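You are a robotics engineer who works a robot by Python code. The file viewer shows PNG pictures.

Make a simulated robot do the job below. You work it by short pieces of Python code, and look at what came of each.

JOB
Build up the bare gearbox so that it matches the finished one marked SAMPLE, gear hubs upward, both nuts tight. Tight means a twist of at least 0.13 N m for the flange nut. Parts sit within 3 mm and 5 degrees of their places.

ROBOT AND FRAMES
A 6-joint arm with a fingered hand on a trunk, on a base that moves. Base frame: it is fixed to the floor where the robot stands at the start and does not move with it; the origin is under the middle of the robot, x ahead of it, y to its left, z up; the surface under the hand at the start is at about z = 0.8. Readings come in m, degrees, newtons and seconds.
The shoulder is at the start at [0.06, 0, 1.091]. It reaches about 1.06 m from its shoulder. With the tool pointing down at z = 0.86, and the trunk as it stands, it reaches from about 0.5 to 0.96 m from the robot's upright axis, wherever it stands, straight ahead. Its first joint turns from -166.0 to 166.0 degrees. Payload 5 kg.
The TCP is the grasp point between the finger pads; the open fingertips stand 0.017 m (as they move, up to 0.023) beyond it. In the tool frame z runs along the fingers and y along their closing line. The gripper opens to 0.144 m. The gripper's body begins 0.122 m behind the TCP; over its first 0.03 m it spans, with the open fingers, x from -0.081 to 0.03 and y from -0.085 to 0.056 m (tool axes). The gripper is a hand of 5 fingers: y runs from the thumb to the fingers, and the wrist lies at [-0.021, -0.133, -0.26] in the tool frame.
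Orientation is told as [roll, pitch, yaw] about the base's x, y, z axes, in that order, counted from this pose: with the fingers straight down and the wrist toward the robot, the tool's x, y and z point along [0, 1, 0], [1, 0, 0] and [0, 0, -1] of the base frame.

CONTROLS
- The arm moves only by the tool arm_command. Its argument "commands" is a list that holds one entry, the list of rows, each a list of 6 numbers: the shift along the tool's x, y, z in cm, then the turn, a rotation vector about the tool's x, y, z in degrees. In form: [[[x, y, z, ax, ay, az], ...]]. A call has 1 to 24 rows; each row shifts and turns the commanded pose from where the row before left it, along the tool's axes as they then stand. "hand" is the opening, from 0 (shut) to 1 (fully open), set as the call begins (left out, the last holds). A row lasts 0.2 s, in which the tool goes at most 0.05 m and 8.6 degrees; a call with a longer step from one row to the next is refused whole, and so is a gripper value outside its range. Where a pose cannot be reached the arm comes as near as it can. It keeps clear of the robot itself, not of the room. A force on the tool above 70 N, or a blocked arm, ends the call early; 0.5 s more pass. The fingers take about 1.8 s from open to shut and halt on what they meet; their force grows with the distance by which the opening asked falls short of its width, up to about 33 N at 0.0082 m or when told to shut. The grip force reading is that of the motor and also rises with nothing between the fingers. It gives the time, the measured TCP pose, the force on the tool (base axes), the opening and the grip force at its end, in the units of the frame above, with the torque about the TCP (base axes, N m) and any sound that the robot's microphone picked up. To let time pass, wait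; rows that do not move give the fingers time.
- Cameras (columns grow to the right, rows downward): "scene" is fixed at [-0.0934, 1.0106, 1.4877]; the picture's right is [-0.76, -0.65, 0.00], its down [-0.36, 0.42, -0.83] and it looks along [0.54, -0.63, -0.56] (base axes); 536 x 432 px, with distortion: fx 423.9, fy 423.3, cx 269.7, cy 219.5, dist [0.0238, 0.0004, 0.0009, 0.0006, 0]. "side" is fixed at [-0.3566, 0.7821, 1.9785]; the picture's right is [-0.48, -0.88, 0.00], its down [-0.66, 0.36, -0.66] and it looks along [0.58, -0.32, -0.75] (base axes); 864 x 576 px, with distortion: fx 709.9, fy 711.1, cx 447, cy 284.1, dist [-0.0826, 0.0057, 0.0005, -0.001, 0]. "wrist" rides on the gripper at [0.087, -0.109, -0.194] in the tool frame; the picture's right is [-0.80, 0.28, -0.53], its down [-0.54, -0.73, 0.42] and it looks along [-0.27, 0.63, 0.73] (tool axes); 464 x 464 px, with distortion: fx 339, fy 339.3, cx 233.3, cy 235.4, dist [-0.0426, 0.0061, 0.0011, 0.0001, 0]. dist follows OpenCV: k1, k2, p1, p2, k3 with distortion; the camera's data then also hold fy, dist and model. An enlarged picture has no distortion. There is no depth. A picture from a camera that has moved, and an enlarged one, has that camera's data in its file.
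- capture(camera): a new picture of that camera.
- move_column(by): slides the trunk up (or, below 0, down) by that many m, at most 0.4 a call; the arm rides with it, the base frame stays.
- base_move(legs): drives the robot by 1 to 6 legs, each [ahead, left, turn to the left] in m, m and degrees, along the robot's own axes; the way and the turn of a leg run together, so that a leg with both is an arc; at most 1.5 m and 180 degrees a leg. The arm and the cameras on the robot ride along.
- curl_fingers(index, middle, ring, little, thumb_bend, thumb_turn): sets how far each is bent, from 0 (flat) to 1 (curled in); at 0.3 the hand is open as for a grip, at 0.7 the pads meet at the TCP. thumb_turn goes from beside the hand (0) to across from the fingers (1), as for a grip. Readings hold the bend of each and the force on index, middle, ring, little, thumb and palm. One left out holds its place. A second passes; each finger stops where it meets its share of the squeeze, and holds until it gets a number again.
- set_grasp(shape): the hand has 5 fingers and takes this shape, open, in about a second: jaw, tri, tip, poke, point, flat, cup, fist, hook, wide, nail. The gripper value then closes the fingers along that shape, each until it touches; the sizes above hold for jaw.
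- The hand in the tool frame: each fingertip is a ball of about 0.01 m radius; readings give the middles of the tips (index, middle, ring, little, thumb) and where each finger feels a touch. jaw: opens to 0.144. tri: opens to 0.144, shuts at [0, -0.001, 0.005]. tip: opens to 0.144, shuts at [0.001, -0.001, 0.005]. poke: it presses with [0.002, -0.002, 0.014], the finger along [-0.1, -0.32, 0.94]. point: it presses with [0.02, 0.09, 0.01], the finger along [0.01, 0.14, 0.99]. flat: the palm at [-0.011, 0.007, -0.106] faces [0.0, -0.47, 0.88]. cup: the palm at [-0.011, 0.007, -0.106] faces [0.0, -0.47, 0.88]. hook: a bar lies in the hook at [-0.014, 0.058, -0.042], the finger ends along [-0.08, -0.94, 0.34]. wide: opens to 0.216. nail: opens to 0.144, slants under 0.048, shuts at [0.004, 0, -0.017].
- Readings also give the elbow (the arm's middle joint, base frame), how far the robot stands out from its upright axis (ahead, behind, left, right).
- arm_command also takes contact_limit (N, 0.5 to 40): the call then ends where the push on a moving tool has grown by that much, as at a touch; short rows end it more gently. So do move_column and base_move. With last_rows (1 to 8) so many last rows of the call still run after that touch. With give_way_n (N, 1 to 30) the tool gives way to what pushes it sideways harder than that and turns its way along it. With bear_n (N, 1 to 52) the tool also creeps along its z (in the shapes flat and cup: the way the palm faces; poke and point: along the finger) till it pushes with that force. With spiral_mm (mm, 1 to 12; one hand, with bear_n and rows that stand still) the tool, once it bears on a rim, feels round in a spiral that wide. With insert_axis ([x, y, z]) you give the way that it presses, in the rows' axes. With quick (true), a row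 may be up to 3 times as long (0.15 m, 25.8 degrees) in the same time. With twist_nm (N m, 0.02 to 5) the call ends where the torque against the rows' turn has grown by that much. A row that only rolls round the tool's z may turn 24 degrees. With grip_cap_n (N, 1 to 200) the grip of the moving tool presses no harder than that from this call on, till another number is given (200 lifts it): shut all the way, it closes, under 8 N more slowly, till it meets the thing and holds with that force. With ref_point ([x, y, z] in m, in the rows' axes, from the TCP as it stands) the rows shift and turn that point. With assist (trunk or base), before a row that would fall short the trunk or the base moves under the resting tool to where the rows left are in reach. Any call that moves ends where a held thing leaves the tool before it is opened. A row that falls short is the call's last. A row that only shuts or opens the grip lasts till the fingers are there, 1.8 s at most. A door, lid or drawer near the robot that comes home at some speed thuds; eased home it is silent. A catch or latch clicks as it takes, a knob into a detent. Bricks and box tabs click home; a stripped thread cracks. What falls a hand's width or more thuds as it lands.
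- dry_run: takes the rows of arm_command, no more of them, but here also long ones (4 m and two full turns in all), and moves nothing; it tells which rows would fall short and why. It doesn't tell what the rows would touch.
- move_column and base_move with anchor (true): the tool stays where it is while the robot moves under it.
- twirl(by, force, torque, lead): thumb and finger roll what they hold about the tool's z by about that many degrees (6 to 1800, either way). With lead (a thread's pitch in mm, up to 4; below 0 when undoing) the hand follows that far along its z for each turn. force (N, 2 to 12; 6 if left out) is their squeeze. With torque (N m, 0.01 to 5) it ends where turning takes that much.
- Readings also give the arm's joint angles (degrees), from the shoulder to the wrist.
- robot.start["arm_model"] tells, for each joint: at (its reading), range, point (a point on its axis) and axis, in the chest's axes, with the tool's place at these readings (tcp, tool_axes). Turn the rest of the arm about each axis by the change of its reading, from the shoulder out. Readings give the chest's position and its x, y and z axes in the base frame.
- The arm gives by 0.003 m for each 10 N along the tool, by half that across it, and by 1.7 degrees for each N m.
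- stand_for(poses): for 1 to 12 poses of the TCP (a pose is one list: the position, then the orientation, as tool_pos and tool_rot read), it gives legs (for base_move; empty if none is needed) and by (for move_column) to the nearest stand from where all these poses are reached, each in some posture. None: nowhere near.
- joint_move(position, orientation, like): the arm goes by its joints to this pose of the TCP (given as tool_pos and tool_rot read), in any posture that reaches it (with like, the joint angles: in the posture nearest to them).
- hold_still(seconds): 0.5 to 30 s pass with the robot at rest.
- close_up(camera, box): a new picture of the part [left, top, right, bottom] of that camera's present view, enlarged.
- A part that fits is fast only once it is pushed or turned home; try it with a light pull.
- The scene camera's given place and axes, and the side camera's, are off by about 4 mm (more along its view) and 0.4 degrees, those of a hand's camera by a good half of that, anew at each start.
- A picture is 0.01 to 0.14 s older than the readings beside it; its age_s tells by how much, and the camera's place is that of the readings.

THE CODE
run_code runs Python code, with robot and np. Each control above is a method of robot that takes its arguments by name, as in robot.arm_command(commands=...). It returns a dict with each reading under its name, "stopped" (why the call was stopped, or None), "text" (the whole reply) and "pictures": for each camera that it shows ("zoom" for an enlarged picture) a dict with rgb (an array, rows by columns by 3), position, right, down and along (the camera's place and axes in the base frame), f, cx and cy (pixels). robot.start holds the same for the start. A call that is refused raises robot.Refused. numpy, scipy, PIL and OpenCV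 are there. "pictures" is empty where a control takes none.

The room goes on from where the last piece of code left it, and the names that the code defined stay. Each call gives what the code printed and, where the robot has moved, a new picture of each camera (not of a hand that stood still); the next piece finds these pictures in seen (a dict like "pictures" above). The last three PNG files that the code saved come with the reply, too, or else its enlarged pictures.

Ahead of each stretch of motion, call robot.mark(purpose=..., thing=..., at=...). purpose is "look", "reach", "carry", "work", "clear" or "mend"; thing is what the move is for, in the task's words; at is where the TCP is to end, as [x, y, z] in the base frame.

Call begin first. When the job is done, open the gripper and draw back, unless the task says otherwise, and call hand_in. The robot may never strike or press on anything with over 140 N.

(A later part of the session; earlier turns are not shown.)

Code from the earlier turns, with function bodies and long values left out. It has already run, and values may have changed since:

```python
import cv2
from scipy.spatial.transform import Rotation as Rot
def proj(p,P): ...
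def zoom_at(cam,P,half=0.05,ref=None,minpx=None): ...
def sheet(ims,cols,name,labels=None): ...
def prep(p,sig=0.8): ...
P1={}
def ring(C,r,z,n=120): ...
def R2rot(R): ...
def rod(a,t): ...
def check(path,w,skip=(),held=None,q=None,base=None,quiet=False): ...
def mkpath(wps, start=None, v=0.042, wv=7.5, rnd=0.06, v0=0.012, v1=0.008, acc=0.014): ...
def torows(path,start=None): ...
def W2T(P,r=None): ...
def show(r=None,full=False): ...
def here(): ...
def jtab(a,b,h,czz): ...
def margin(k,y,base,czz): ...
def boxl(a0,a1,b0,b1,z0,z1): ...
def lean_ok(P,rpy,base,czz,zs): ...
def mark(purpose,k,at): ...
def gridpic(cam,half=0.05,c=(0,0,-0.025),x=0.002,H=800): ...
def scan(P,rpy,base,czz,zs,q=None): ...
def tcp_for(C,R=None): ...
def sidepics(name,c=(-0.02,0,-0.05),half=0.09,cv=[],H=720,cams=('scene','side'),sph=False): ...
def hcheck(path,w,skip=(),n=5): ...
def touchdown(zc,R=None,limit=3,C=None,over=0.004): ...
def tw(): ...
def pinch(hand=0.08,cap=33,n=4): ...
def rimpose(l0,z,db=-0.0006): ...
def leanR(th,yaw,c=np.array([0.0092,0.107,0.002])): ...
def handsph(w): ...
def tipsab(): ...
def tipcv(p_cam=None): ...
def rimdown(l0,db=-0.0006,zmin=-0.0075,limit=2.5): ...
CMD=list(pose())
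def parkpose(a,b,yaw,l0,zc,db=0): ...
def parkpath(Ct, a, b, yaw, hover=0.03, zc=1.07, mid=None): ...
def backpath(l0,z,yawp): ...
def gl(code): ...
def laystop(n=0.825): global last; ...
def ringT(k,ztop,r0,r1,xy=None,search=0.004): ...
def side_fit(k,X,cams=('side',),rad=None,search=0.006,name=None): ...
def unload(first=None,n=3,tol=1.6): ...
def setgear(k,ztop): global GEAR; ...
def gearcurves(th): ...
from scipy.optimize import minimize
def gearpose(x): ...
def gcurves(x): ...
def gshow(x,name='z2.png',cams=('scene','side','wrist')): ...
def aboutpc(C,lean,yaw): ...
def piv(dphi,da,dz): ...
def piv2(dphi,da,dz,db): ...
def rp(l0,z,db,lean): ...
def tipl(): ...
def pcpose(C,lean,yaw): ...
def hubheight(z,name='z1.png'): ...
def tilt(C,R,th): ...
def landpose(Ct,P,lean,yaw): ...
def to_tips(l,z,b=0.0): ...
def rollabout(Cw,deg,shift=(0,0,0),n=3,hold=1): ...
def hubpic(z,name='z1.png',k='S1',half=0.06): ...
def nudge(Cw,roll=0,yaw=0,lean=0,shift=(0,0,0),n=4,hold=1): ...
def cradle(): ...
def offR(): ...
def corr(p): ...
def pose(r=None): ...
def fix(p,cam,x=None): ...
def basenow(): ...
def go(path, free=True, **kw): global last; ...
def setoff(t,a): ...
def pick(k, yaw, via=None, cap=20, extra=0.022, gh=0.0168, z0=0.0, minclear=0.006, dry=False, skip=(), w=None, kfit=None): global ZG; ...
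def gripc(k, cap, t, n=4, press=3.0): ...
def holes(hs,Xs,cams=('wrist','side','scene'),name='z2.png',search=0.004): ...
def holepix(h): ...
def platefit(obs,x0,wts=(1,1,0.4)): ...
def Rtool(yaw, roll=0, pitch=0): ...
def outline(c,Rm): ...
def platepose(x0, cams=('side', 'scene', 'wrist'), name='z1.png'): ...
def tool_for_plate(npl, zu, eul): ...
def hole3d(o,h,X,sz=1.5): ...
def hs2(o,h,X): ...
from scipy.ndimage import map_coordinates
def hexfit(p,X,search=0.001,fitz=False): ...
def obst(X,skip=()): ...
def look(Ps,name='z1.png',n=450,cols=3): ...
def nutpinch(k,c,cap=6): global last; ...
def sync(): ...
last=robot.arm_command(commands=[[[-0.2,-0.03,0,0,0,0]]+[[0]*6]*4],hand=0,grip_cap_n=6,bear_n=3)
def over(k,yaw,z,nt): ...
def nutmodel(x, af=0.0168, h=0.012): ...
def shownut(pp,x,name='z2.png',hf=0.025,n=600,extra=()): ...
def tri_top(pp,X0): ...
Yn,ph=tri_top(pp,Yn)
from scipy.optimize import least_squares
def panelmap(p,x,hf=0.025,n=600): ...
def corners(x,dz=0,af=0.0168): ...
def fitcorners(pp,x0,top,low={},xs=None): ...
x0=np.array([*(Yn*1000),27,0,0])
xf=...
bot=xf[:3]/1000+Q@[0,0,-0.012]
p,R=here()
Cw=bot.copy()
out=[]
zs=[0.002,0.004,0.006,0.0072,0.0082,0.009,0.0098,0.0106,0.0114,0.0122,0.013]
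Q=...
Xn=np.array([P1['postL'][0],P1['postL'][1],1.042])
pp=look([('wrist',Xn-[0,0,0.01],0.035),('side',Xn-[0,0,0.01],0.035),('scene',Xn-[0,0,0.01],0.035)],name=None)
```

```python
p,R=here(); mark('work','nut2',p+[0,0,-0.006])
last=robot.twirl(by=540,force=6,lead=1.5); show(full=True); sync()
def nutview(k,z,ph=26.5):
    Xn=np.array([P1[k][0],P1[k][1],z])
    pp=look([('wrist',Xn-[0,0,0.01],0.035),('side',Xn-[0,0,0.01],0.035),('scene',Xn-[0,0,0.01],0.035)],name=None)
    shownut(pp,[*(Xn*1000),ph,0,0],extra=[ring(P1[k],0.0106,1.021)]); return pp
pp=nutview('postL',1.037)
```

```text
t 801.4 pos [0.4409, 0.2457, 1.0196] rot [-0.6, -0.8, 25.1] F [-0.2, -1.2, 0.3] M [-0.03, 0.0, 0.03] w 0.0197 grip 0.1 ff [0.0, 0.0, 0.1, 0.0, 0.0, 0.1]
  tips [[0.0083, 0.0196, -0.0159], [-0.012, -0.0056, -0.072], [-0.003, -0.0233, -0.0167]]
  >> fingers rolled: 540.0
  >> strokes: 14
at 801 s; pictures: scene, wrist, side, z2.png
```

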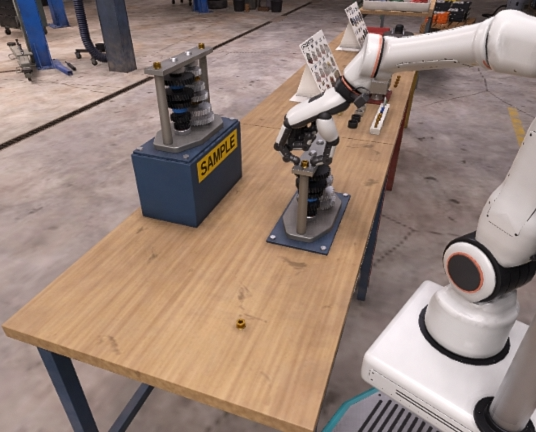

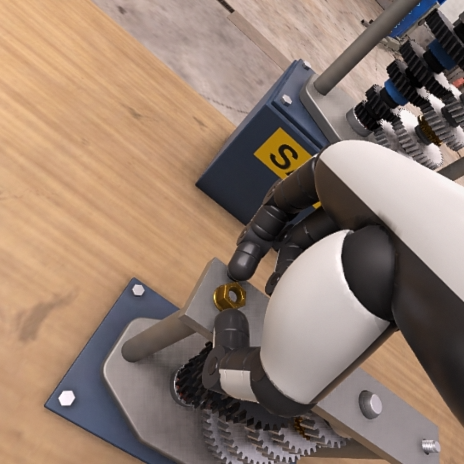

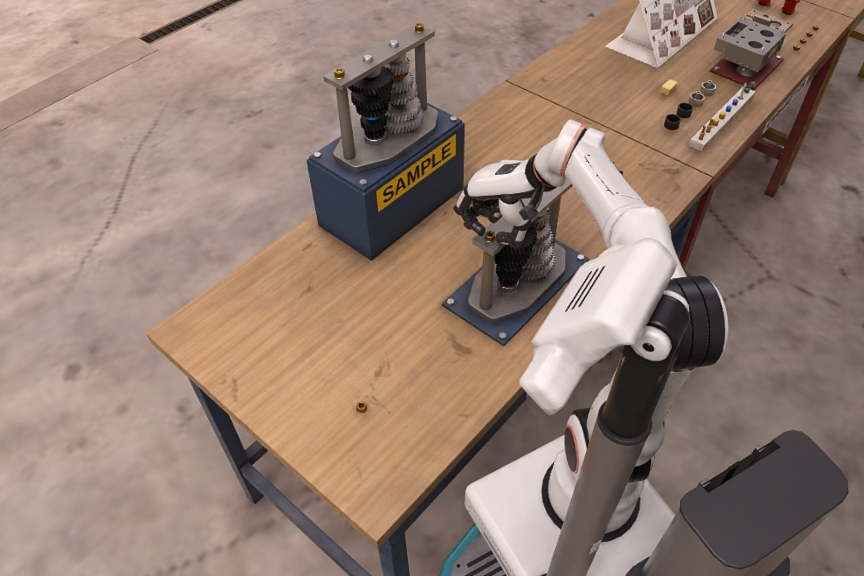

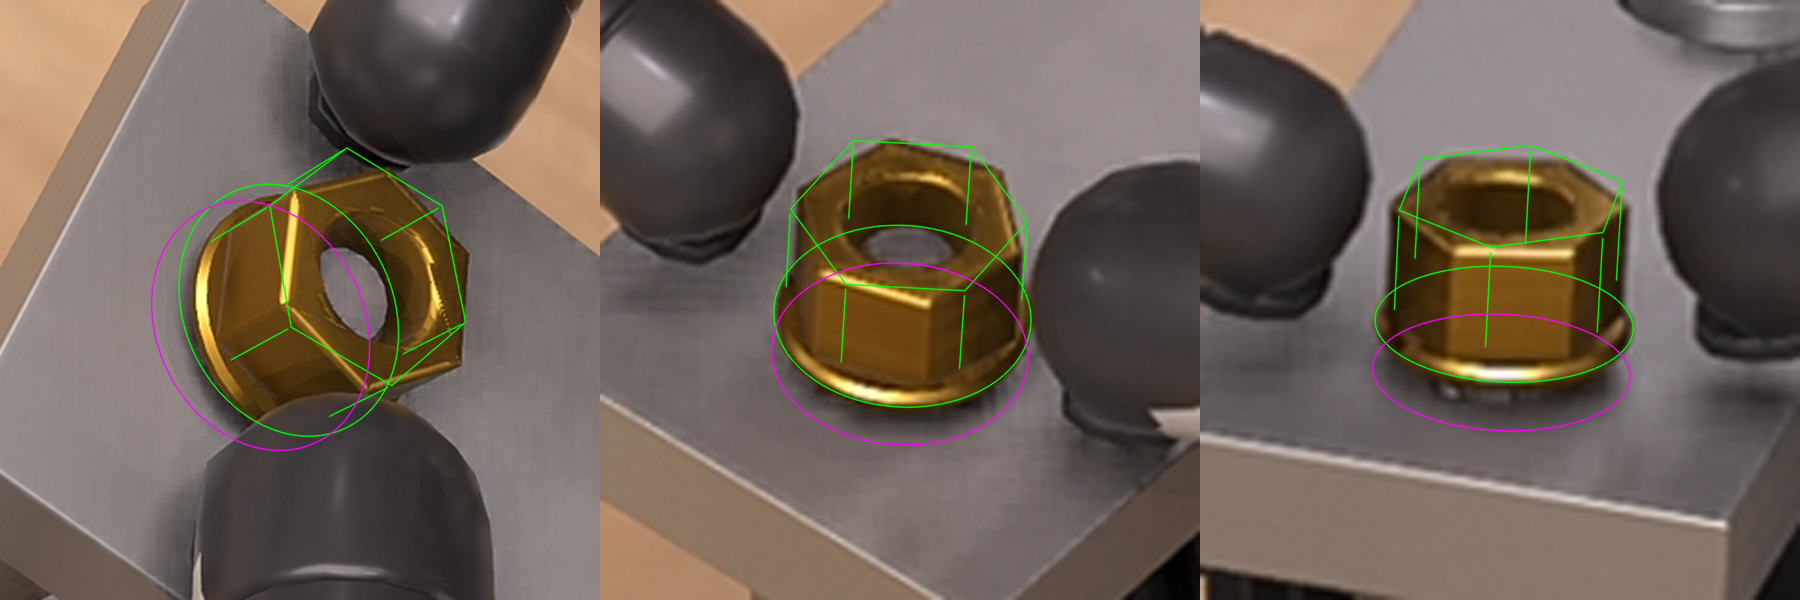

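```python
print('stud in tool',(W2T(np.array([P1['postL'][0],P1['postL'][1],1.0366]))*1000).round(1))
p,R=here(); mark('work','nut2',p+[0,0,-0.004])
last=robot.arm_command(commands=[[[0]*6]],grip_cap_n=200)
last=robot.twirl(by=1150,force=7,lead=1.5,torque=0.18); show(full=True); sync()
pp=nutview('postL',1.033)
```

```text
stud in tool [  3.9  -1.5 -17.1]
t 885.5 pos [0.4374, 0.2457, 1.0136] rot [-1.0, -1.3, 26.0] F [-0.6, 0.2, 4.2] M [0.04, 0.02, 0.02] w 0.0218 grip 0.0 ff [1.8, 0.0, 0.1, 0.0, 2.6, 0.1]
  tips [[0.0041, 0.0225, -0.0172], [-0.0117, -0.0032, -0.0828], [0.0025, -0.0189, -0.019]]
  >> mean force: [-0.9, -0.24, 3.54]
  >> touch: [[0.0086, 0.0152, -0.0068], -, -, -, [0.0013, -0.0159, -0.0105]]
  >> fingers rolled: 1150.0
  >> strokes: 30
at 886 s; pictures: scene, wrist, side, z2.png
```

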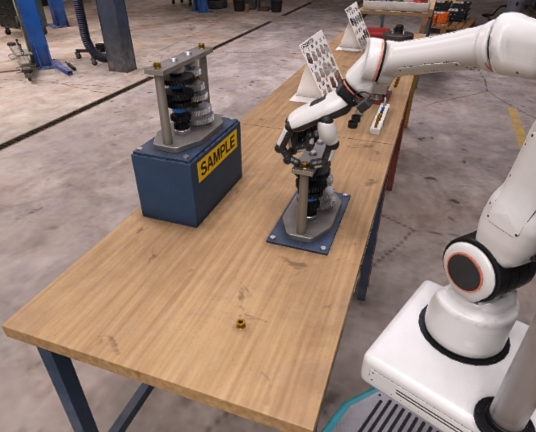

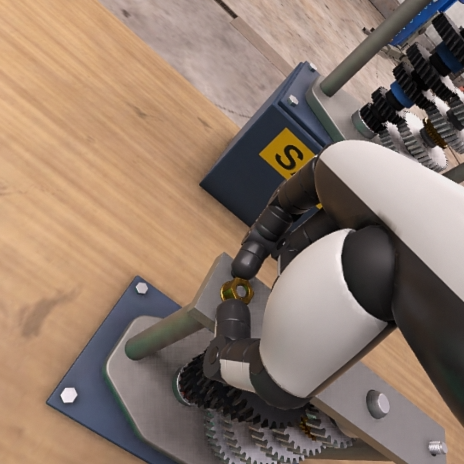

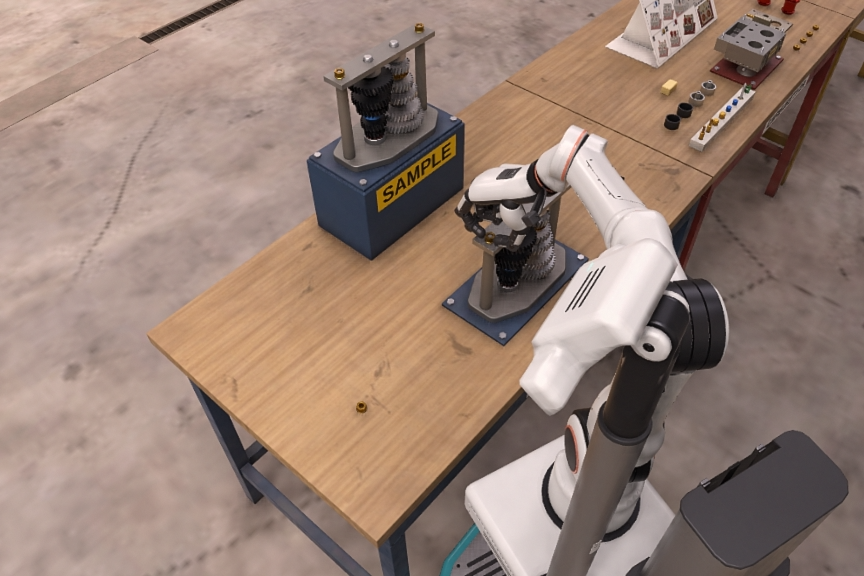

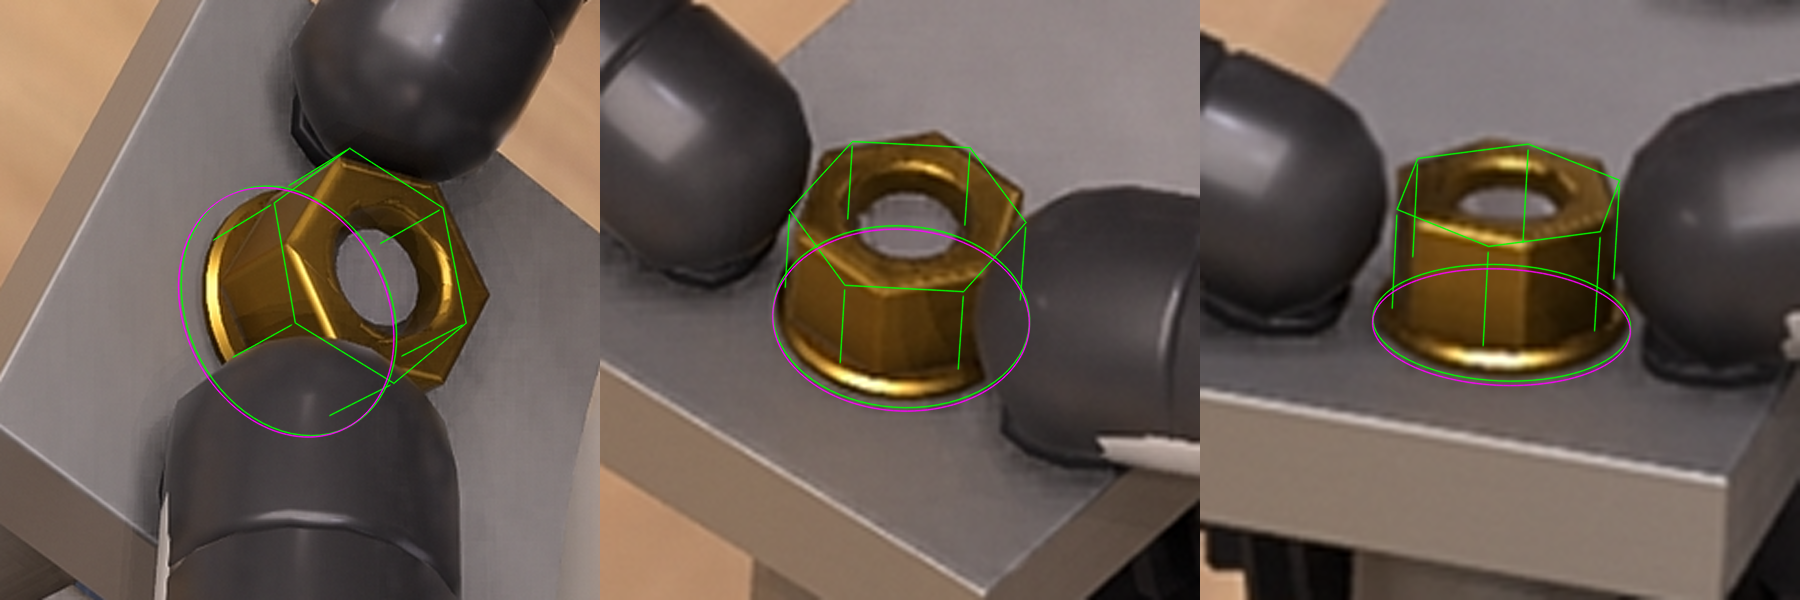

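```python
print(P1['sA'],P1['sB'],P1['shA'],P1['sNL'])
print(last['text'])
ims=[]
for cam in ('side','scene'):
    Xn=np.array([P1['postL'][0],P1['postL'][1],1.0338]); print(cam,hexfit(pp[cam],Xn).round(2))
    Xs_=P1['sNL']; raw=zoom_at(cam,Xs_,0.03); prep(raw); p=fix(raw,cam); print(cam,'sample',hexfit(p,Xs_).round(2))
look([('scene',[0.4384,0.2474,1.024],0.016),('side',[0.4384,0.2474,1.026],0.016),('wrist',[0.4384,0.2474,1.026],0.016),('scene',P1['sNL']-[0,0,0.009],0.016),('side',P1['sNL']-[0,0,0.007],0.016)],n=500);
```

```text
[0.82170932 0.30680873 1.22993601] [0.84738704 0.23685619 1.22994881] [0.4654382  0.17464723 1.02910271] [0.79575052 0.37908448 1.233419  ]
clock: 885.5
tool_pos: [0.4374, 0.2457, 1.0136]
tool_rot: [-1.0, -1.3, 26.0]
ft_force: [-0.6, 0.2, 4.2]
mean force: [-0.9, -0.24, 3.54]
moment: [0.04, 0.02, 0.02]
gripper_width: 0.0218
gripper_force: 0.0
shape: nail
bend: [0.72, 1.0, 1.0, 1.0, 0.51, 1.0]
finger forces: [1.8, 0.0, 0.1, 0.0, 2.6, 0.1]
fingertips: [[0.0041, 0.0225, -0.0172], [-0.0117, -0.0032, -0.0828], [-0.0358, -0.0081, -0.0926], [-0.0518, -0.0079, -0.1002], [0.0025, -0.0189, -0.019]]
touch: [[0.0086, 0.0152, -0.0068], -, -, -, [0.0013, -0.0159, -0.0105]]
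joint angles: [22.3, -13.5, 0.0, 120.3, 20.0, 59.4, -82.2]
elbow: [-0.0535, 0.3238, 1.3517]
trunk travel left (down, up): [-0.409, 0.181]
robot x, y, heading: [-0.0754, 0.3034, -0.1]
stands out: [0.586, 0.319, 0.319, 0.319]
chest position: [-0.0726, 0.3054, 1.0004]
chest axes: [[1.0, -0.0004, -0.0002], [0.0004, 1.0, -0.0002], [0.0002, 0.0002, 1.0]]
fingers rolled: 1150.0
strokes: 30
side [438.51 247.2   45.94  16.41]
side sample [795.43 379.22  50.17  17.39]
scene [438.09 247.95  46.03  16.88]
scene sample [795.05 379.06  51.96  17.54]
at 886 s; pictures: z1.png
```

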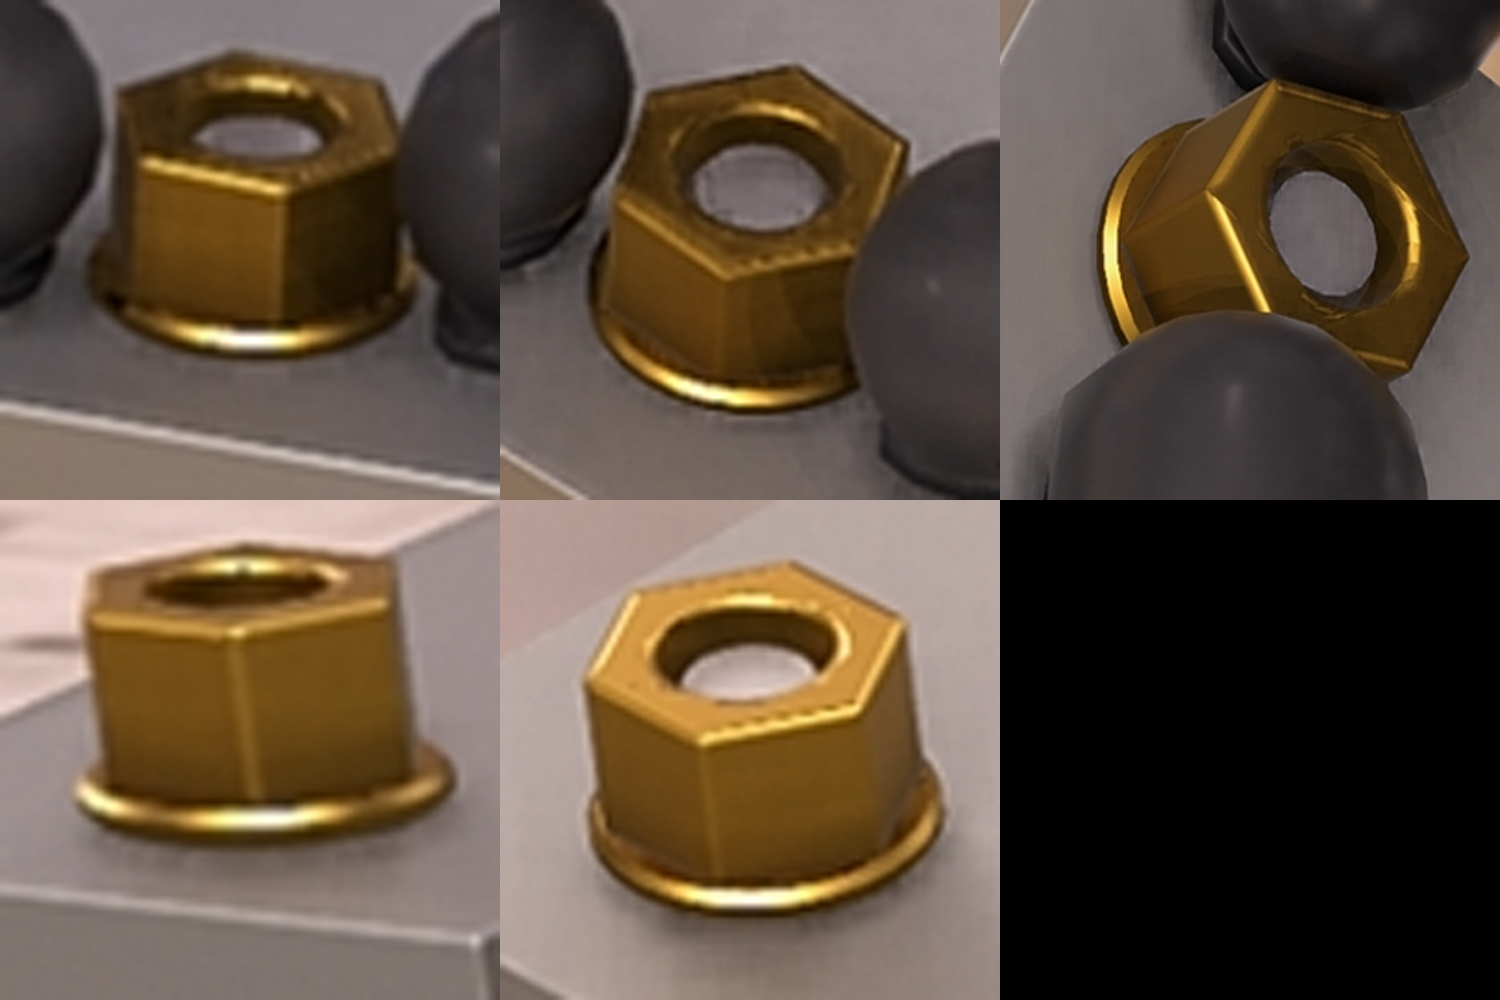

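```python
p,R=here(); mark('work','nut2',p)
last=robot.arm_command(commands=[[[0,0,-0.08,0,0,0]]+[[0]*6]*5],hand=0,grip_cap_n=18); show(full=True); sync(); print(tw())
St=np.array([P1['postL'][0],P1['postL'][1],1.0333]); print('stud in tool',(W2T(St)*1000).round(1))
pp=nutview('postL',1.0333,46)
for cam in pp: print(cam,hexfit(pp[cam],St).round(2))
```

```text
t 887.2 pos [0.4376, 0.2467, 1.0152] rot [-0.9, -1.4, 26.0] F [2.7, 0.8, 2.0] M [0.04, -0.03, 0.02] w 0.015 grip 18.0 ff [17.8, 0.0, 0.0, 0.1, 13.2, 0.1]
  tips [[0.0037, 0.0183, -0.0158], [-0.0124, -0.0049, -0.0808], [0.0023, -0.0182, -0.0177]]
  >> mean force: [2.8, 0.5, 2.77]
  >> touch: [[0.0034, 0.0112, -0.0079], -, -, -, [0.0023, -0.0097, -0.012]]
[[0.4468, 0.2534, 1.0233], None, None, None, [0.4284, 0.2433, 1.0269]]
stud in tool [  1.5   1.3 -18.1]
wrist [438.42 246.62  44.15  16.65]
side [438.41 247.32  46.09  17.37]
scene [438.63 247.05  45.33  15.99]
at 887 s; pictures: scene, wrist, side, z2.png
```

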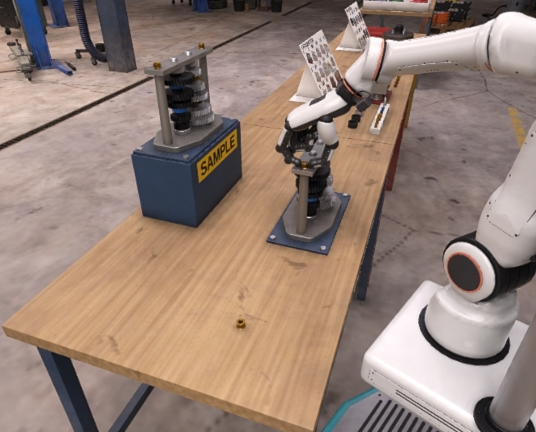

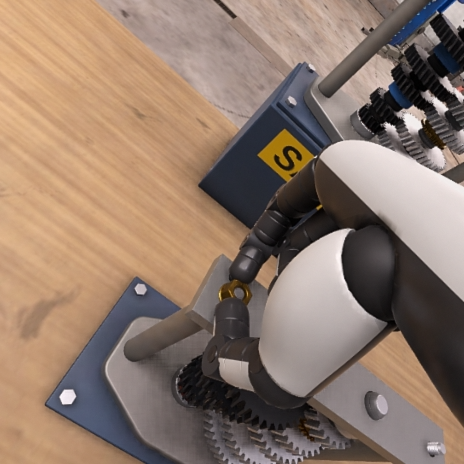

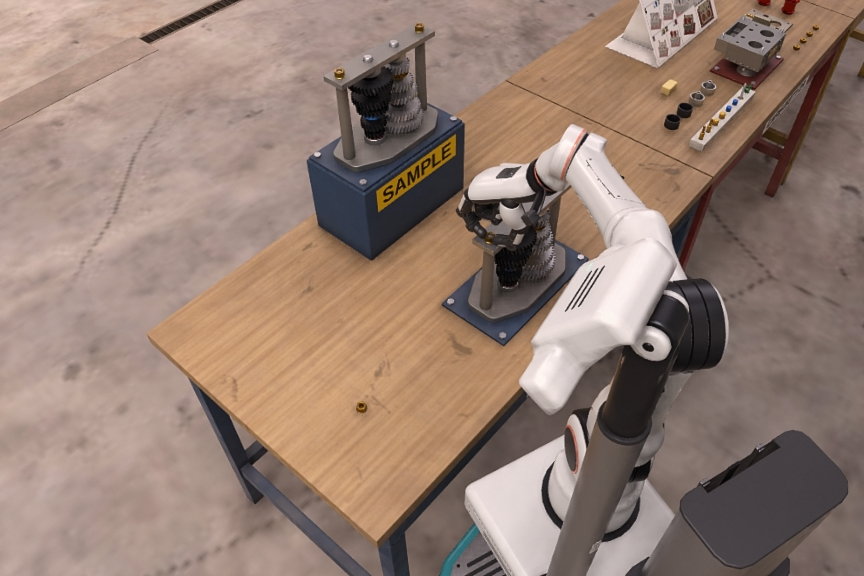

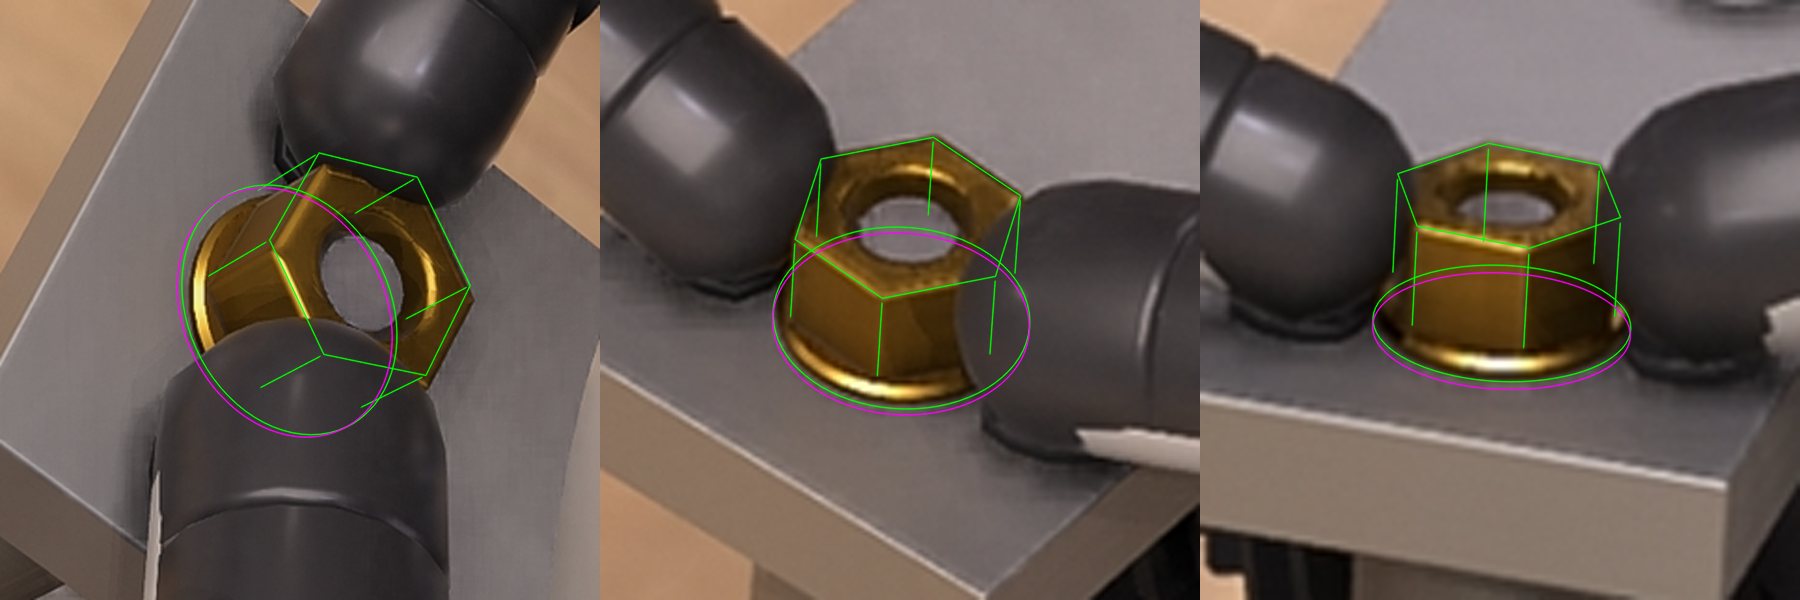

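```python
def Mstud(St,r=None):
    r=last if r is None else r
    p,_=pose(r); return round(float((np.array(r['moment'])+np.cross(p-St,np.array(r['ft_force'])))[2]),3)
path=nudge(St,yaw=-40,shift=(0.0004,0.0002,0),n=16,hold=0)
e,near,q=check(path,0.017,skip=('postL','cover'))
go(path,free=False,twist_nm=0.19); print(last['fingertips'],'M about stud',Mstud(St))
pp=nutview('postL',1.0333,46-(26-last['tool_rot'][2]))
for cam in pp: print(cam,hexfit(pp[cam],St).round(2))
```

```text
rows 16 ik err 0.0000 max dq [1. 1. 0. 1. 4. 2. 6.] q end [  7. -22.   0. 127. -19.  43.   0.] 
  nearest [('shA', (0.0306, 15, 14)), ('on_bear1', (0.0409, 15, 0)), ('on_K5', (0.0425, 15, 0)), ('on_blue1', (0.0686, 15, 0))]
t 890.8 pos [0.4381, 0.2454, 1.0149] rot [-1.1, -1.3, -13.6] F [2.7, -0.7, 0.9] M [-0.01, 0.12, 0.09] w 0.0138 grip 17.8 ff [18.1, 0.1, 0.0, 0.0, 13.5, 0.0]
  >> touch: [[0.0028, 0.0089, -0.0138], -, -, -, [0.0019, -0.01, -0.01]]
  miss mm [ 1.4 -2.  -0.3]
[[0.0039, 0.016, -0.017], [-0.0125, -0.0031, -0.085], [-0.0363, -0.0056, -0.0927], [-0.0531, -0.0066, -0.0997], [0.0015, -0.0178, -0.0178]] M about stud 0.098
wrist [437.47 246.96  22.95  13.95]
side [438.44 247.3   31.77  16.43]
scene [439.62 247.56  45.53  15.8 ]
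at 891 s; pictures: scene, wrist, side, z2.png
```

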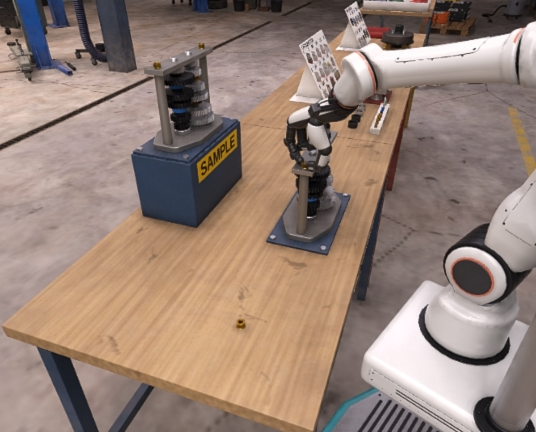

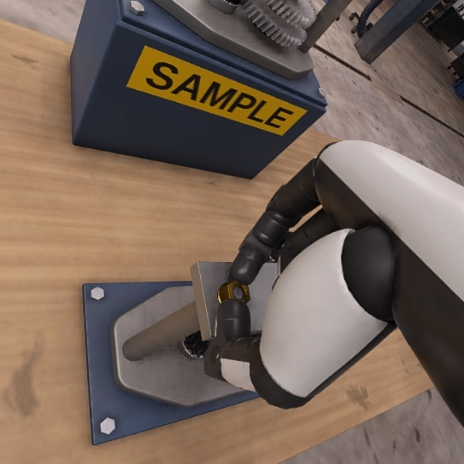

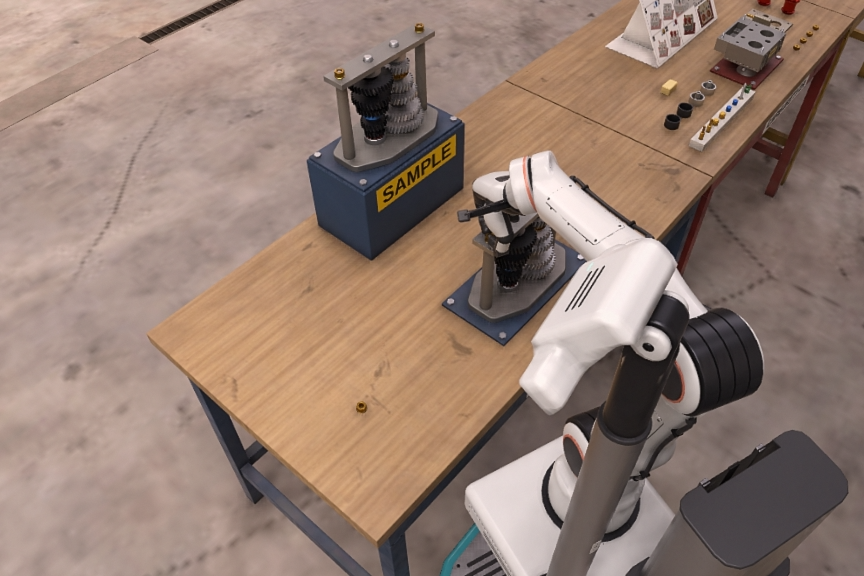

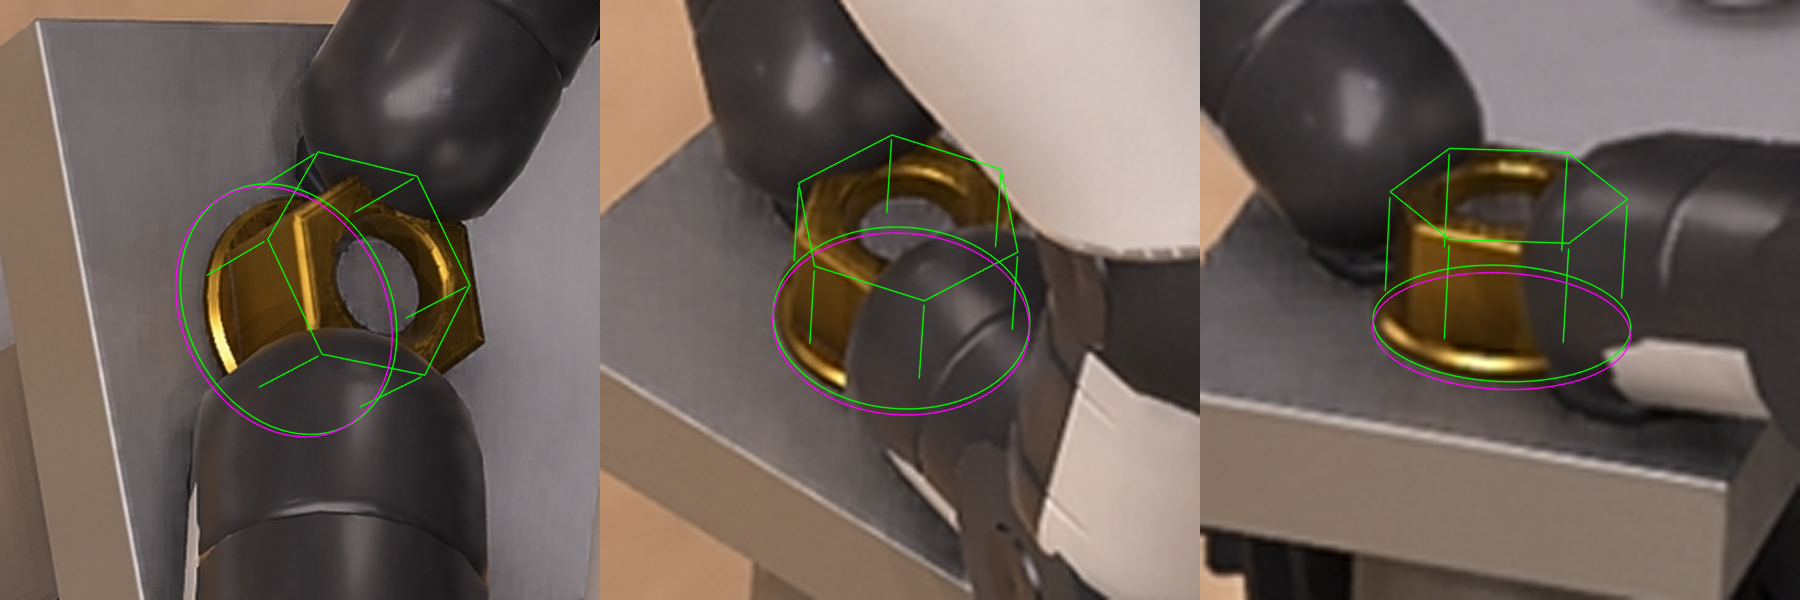

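```python
path=nudge(St,yaw=-28,n=8,hold=0)
print(robot.dry_run(commands=[torows(path,tuple(CMD))])['text'].split('\n')[0])
p,R=here(); mark('work','nut2',p)
path=nudge(St,yaw=-3,shift=(0.0005,-0.0001,-0.0004),n=3,hold=0)
go(path,free=False,hand=0,grip_cap_n=200); print(last['fingertips'][0],last['fingertips'][4],'M about stud',Mstud(St))
for i in range(4):
    if Mstud(St)>0.185: break
    go(nudge(St,yaw=-5,n=2,hold=0),free=False,twist_nm=max(0.03,0.2-Mstud(St))); print(last['fingertips'][0],last['fingertips'][4],'M about stud',Mstud(St))
    if last['stopped']: break
pp=nutview('postL',1.0333,46)
```

```text
every row is in reach
t 891.9 pos [0.4378, 0.2455, 1.0152] rot [-1.2, -1.4, -16.9] F [-0.3, -3.6, 2.8] M [0.05, 0.12, 0.11] w 0.0124 grip 33.4 ff [33.0, 0.0, 0.0, 0.0, 28.6, 0.0]
  tips [[0.0039, 0.016, -0.017], [-0.0111, -0.0033, -0.0836], [0.0015, -0.0178, -0.0178]]
  >> touch: [[0.0021, 0.0088, -0.0118], -, -, -, [0.0029, -0.0097, -0.0076]]
  miss mm [ 0.6 -1.8  0.4]
[0.0039, 0.016, -0.017] [0.0015, -0.0178, -0.0178] M about stud 0.108
t 892.5 pos [0.4379, 0.2459, 1.0153] rot [-1.1, -1.5, -21.6] F [-0.8, -0.7, 3.3] M [0.0, 0.07, 0.2] w 0.0119 grip 33.1 ff [31.2, 0.1, 0.1, 0.0, 30.5, 0.1]
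  >> touch: [[0.0001, 0.0094, -0.011], -, -, -, [0.0022, -0.0093, -0.0081]]
  miss mm [ 0.9 -1.4  0.5]
[0.0037, 0.0167, -0.0164] [0.0011, -0.0169, -0.0185] M about stud 0.198
at 893 s; pictures: scene, wrist, side, z2.png
```

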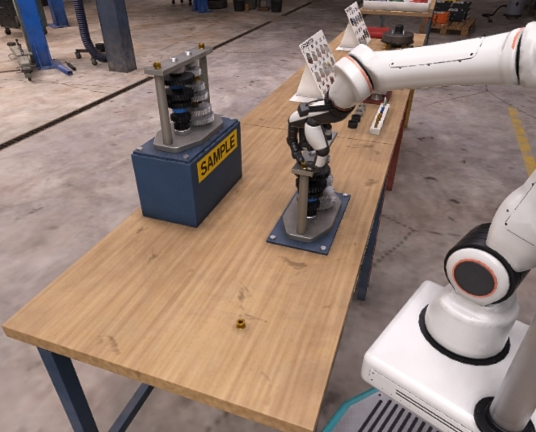

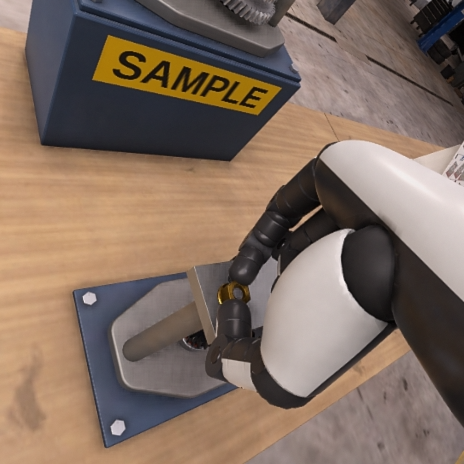

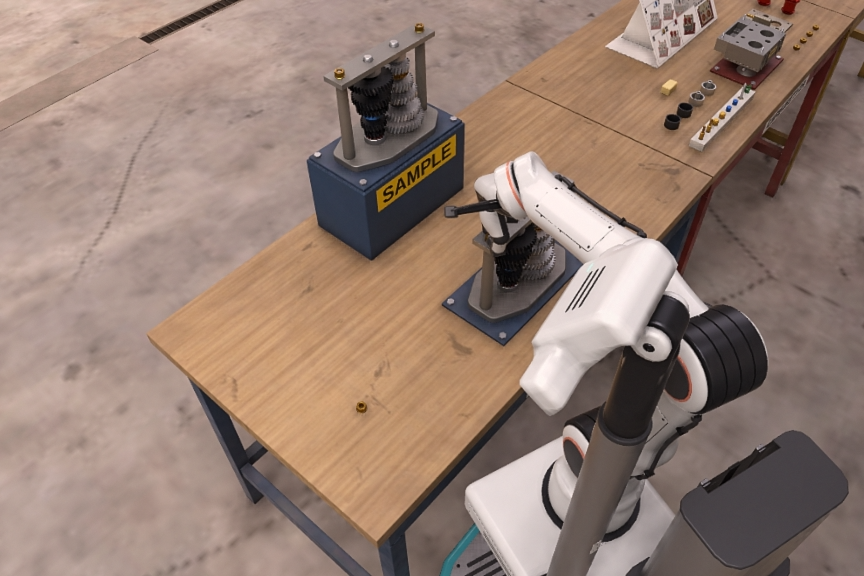

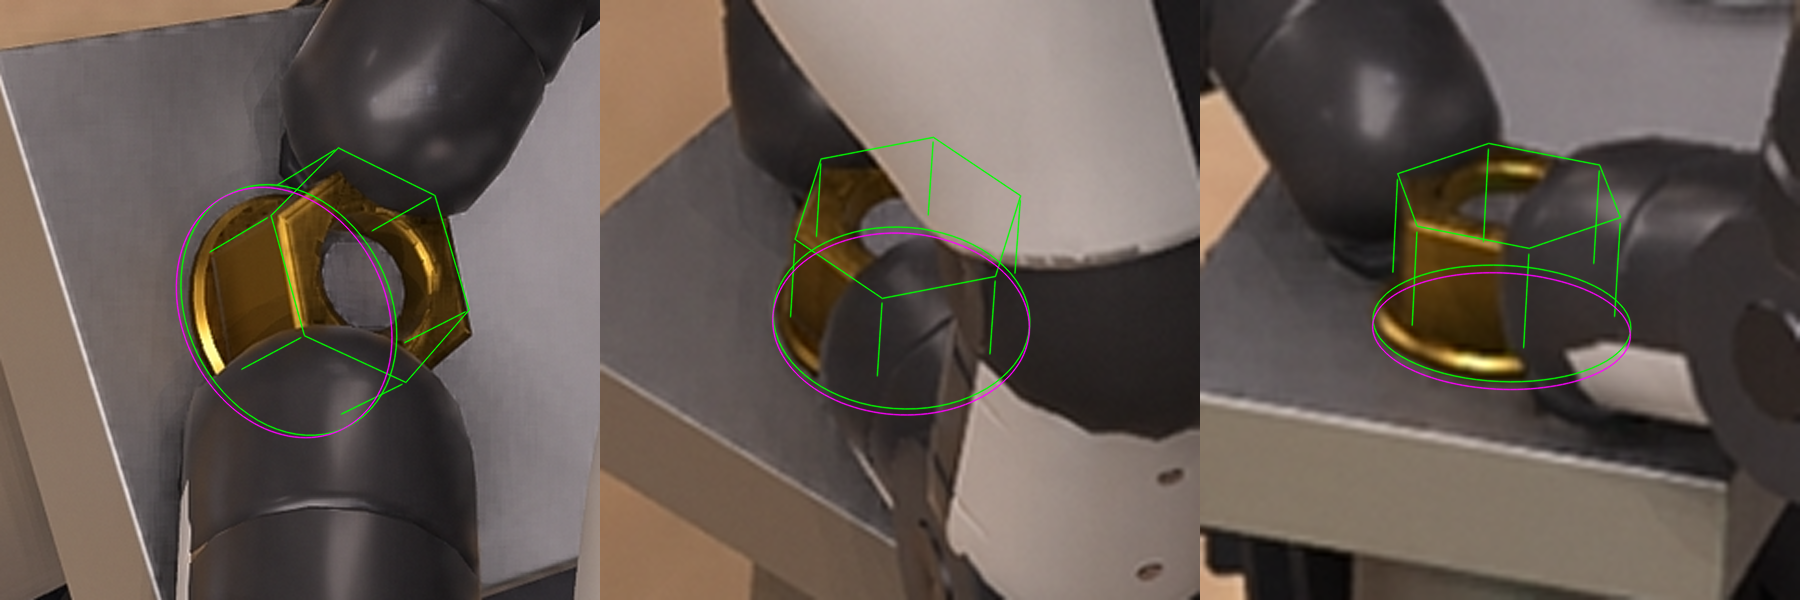

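```python
def hexphi(p,X,ph0):
    g=prep(p)
    def samp(P):
        u=proj(p,P); return np.stack([map_coordinates(g[:,:,c],[u[:,1],u[:,0]],order=1,mode='nearest') for c in range(3)],1)
    ts=np.linspace(-0.42,0.42,13); best=[]
    def sc(x):
        P=[];N=[]
        for i in range(6):
            a=np.radians(x[2]+60*i); n=np.array([np.cos(a),np.sin(a),0]); t=np.array([-n[1],n[0],0])
            P+=[np.array([x[0]/1000,x[1]/1000,X[2]])+n*0.0084+t*tt*0.0097 for tt in ts]; N+=[n]*13
        P=np.array(P);N=np.array(N)
        return -np.sqrt(np.linalg.norm(samp(P+N*0.0003)-samp(P-N*0.0003),axis=1)+0.01).mean()
    b=min((sc([X[0]*1000+a,X[1]*1000+b_,ph]),a,b_,ph) for a in np.arange(-2.4,2.5,0.6) for b_ in np.arange(-2.4,2.5,0.6) for ph in np.arange(ph0-15,ph0+15,3))
    x0=np.array([X[0]*1000+b[1],X[1]*1000+b[2],b[3]])
    return minimize(sc,x0,method='Nelder-Mead',options=dict(xatol=0.01,fatol=1e-6,initial_simplex=x0+np.vstack([np.zeros(3),np.diag([.3,.3,2])]))).x
print('before',hexphi(pp['wrist'],St,42).round(1))
go(nudge(St,yaw=-5,n=3,hold=0),free=False,twist_nm=0.07); print('M about stud',Mstud(St))
pp=nutview('postL',1.0333,38); print('after',hexphi(pp['wrist'],St,40).round(1))
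```

```text
before [437.5 247.1  38.6]
t 893.4 pos [0.4372, 0.2466, 1.0159] rot [-1.1, -1.6, -26.6] F [-1.5, 0.2, 2.6] M [0.01, 0.08, 0.26] w 0.0114 grip 33.1 ff [30.7, 0.0, 0.0, 0.0, 31.0, 0.0]
  >> touch: [[0.0001, 0.0087, -0.0104], -, -, -, [0.001, -0.0107, -0.0081]]
  miss mm [ 0.3 -0.8  1.1]
M about stud 0.257
after [438.4 247.2  35.3]
at 893 s; pictures: scene, wrist, side, z2.png
```

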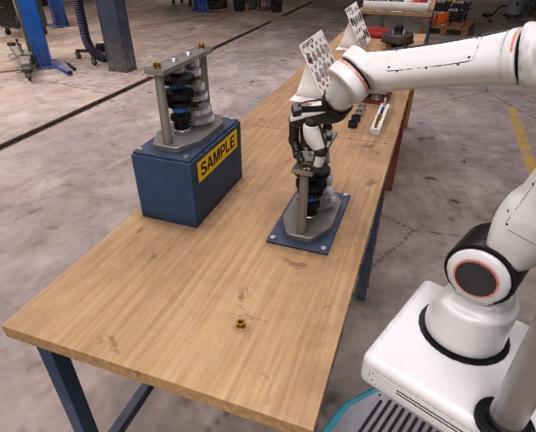

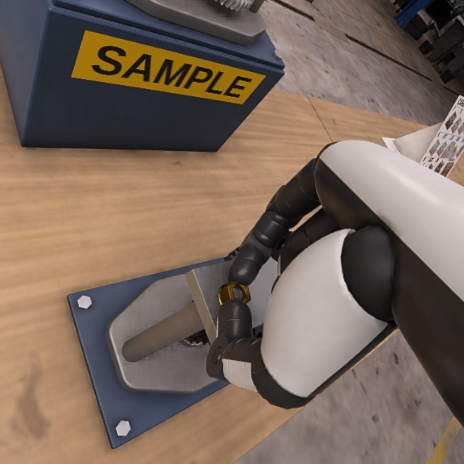

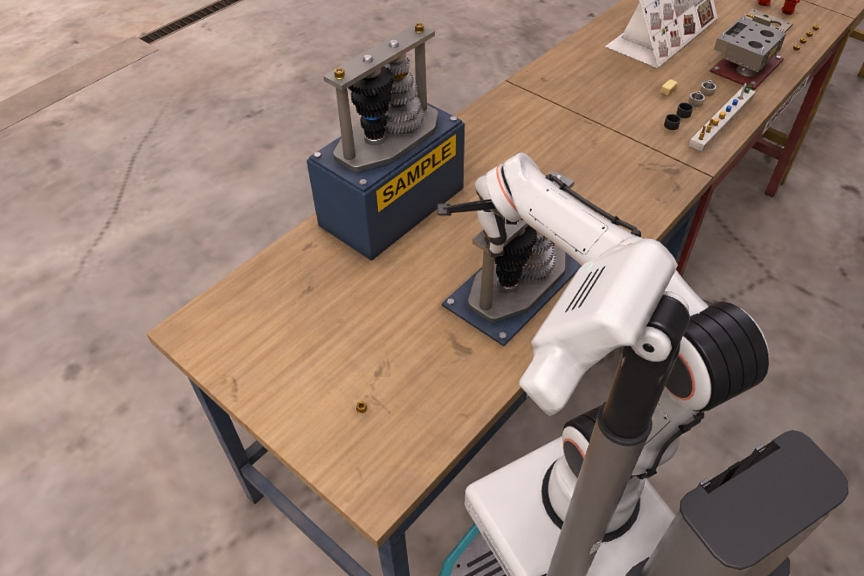

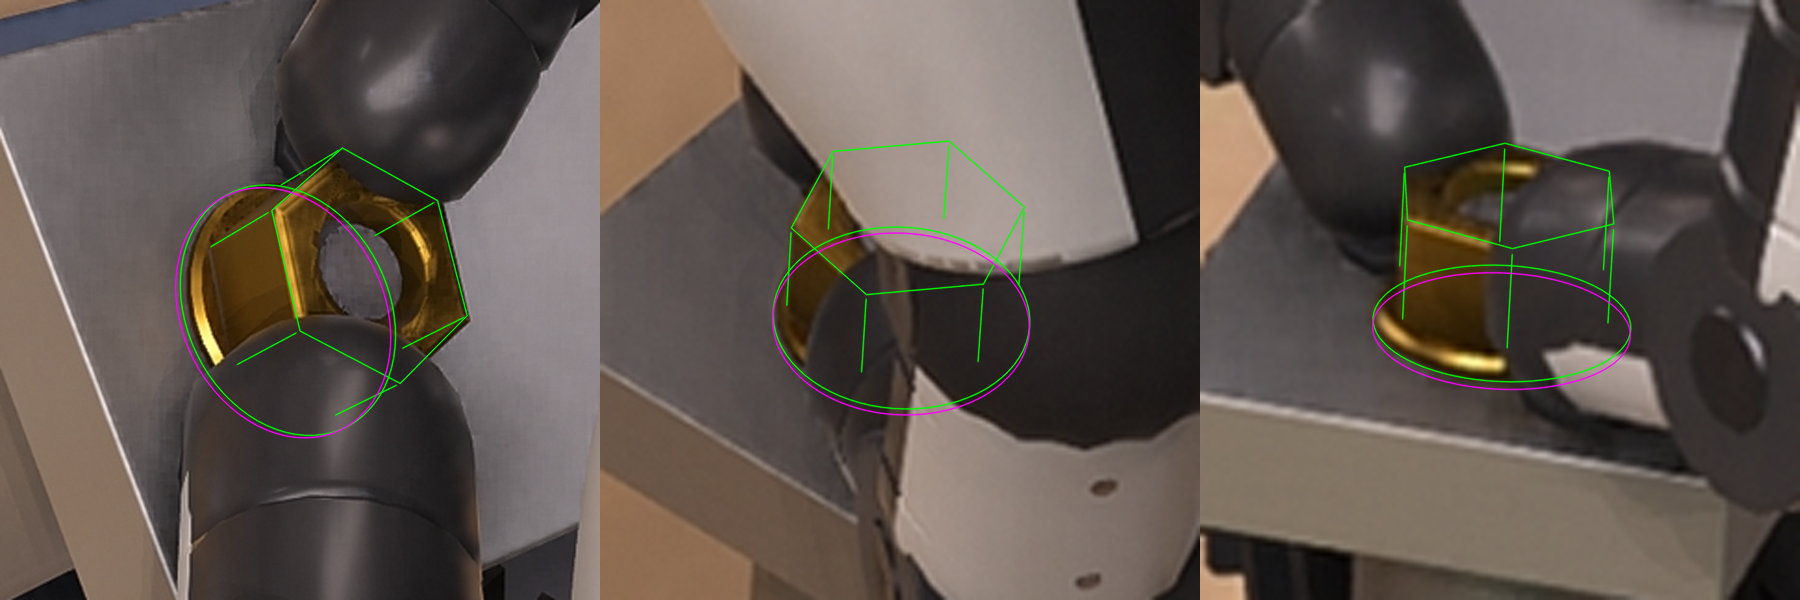

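```python
X=P1['nut1']; yaw1=-9.6
T=X-Rtool(yaw1)@np.array([0.0035,-0.001,0]); p,R=here(); r0=R2rot(R)
up=[(p,R)]*2+[(p+[0,0,0.002],R),(p+[0,0,0.009],R)]
p1=mkpath([(p+[0,0,0.05],[0,0,r0[2]]),([0.385,0.47,1.04],-14),([T[0],T[1],0.90],yaw1),([T[0],T[1],0.811],yaw1)],start=up[-1],rnd=[0.025,0.08,0.05],v0=0.016,v1=0.004,acc=0.012)
path=up+p1
e,near,q=check(path,0.032,skip=('nut1',)); print(check(path[6:],0.032,skip=('nut1',),quiet=True)[1],len(path))
dr=robot.dry_run(commands=[torows(path,tuple(CMD))])['text']; print(dr.split('\n')[0])
assert 'every row' in dr and len(path)<=24
mark('clear','nut2',p+[0,0,0.05]); go(path[:2],free=False,hand=0.032/0.144)
mark('reach','nut1',[T[0],T[1],0.794]); go(path[2:])
pp=look([('wrist',X+[0,0,0.004],0.035),('side',X+[0,0,0.004],0.04),('scene',X+[0,0,0.004],0.04)],n=600)
hf=hexphi(pp['wrist'],X,50); print(hf.round(2),last['fingertips'])
```

```text
rows 20 ik err 0.0000 max dq [7. 4. 0. 3. 4. 4. 8.] q end [-50.   2.   0. 136. -71.  43.  97.] 
  nearest [('cover', (-0.0029, 0, 10)), ('postL', (0.0091, 0, 0)), ('shA', (0.0309, 1, 14)), ('on_bear1', (0.0335, 0, 1))]
[('cover', (0.0427, 0, 0)), ('postL', (0.0436, 0, 0)), ('shA', (0.0906, 0, 14)), ('on_bear1', (0.0965, 0, 1))] 20
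every row is in reach
t 895.1 pos [0.4379, 0.2463, 1.014] rot [-1.2, -1.5, -26.8] F [-0.7, -0.2, 0.2] M [0.02, -0.03, -0.02] w 0.0331 grip 17.9 ff [0.0, 0.0, 0.1, 0.1, 0.4, 0.1]
  tips [[0.0035, 0.0214, -0.0188], [-0.0134, -0.005, -0.0724], [0.0046, -0.0184, -0.0215]]
  >> mean force: [0.07, 0.03, 1.68]
  >> touch: [-, -, -, -, [0.0049, -0.0083, -0.0186]]
  miss mm [ 1.  -1.1 -0.8]
t 899.3 pos [0.3485, 0.5729, 0.809] rot [0.0, 0.0, -9.2] F [-0.1, -0.5, 0.2] M [0.01, -0.05, -0.01] w 0.0337 grip 0.0 ff [0.0, 0.0, 0.0, 0.0, 0.0, 0.0]
  miss mm [-1.4 -0.8 -2. ]
[351.6  574.77  50.21] [[0.003, 0.0273, -0.0151], [-0.0132, -0.0054, -0.0672], [-0.0345, -0.0099, -0.079], [-0.0507, -0.0118, -0.0873], [0.0027, -0.0281, -0.0174]]
at 899 s; pictures: scene, wrist, side, z1.png
```

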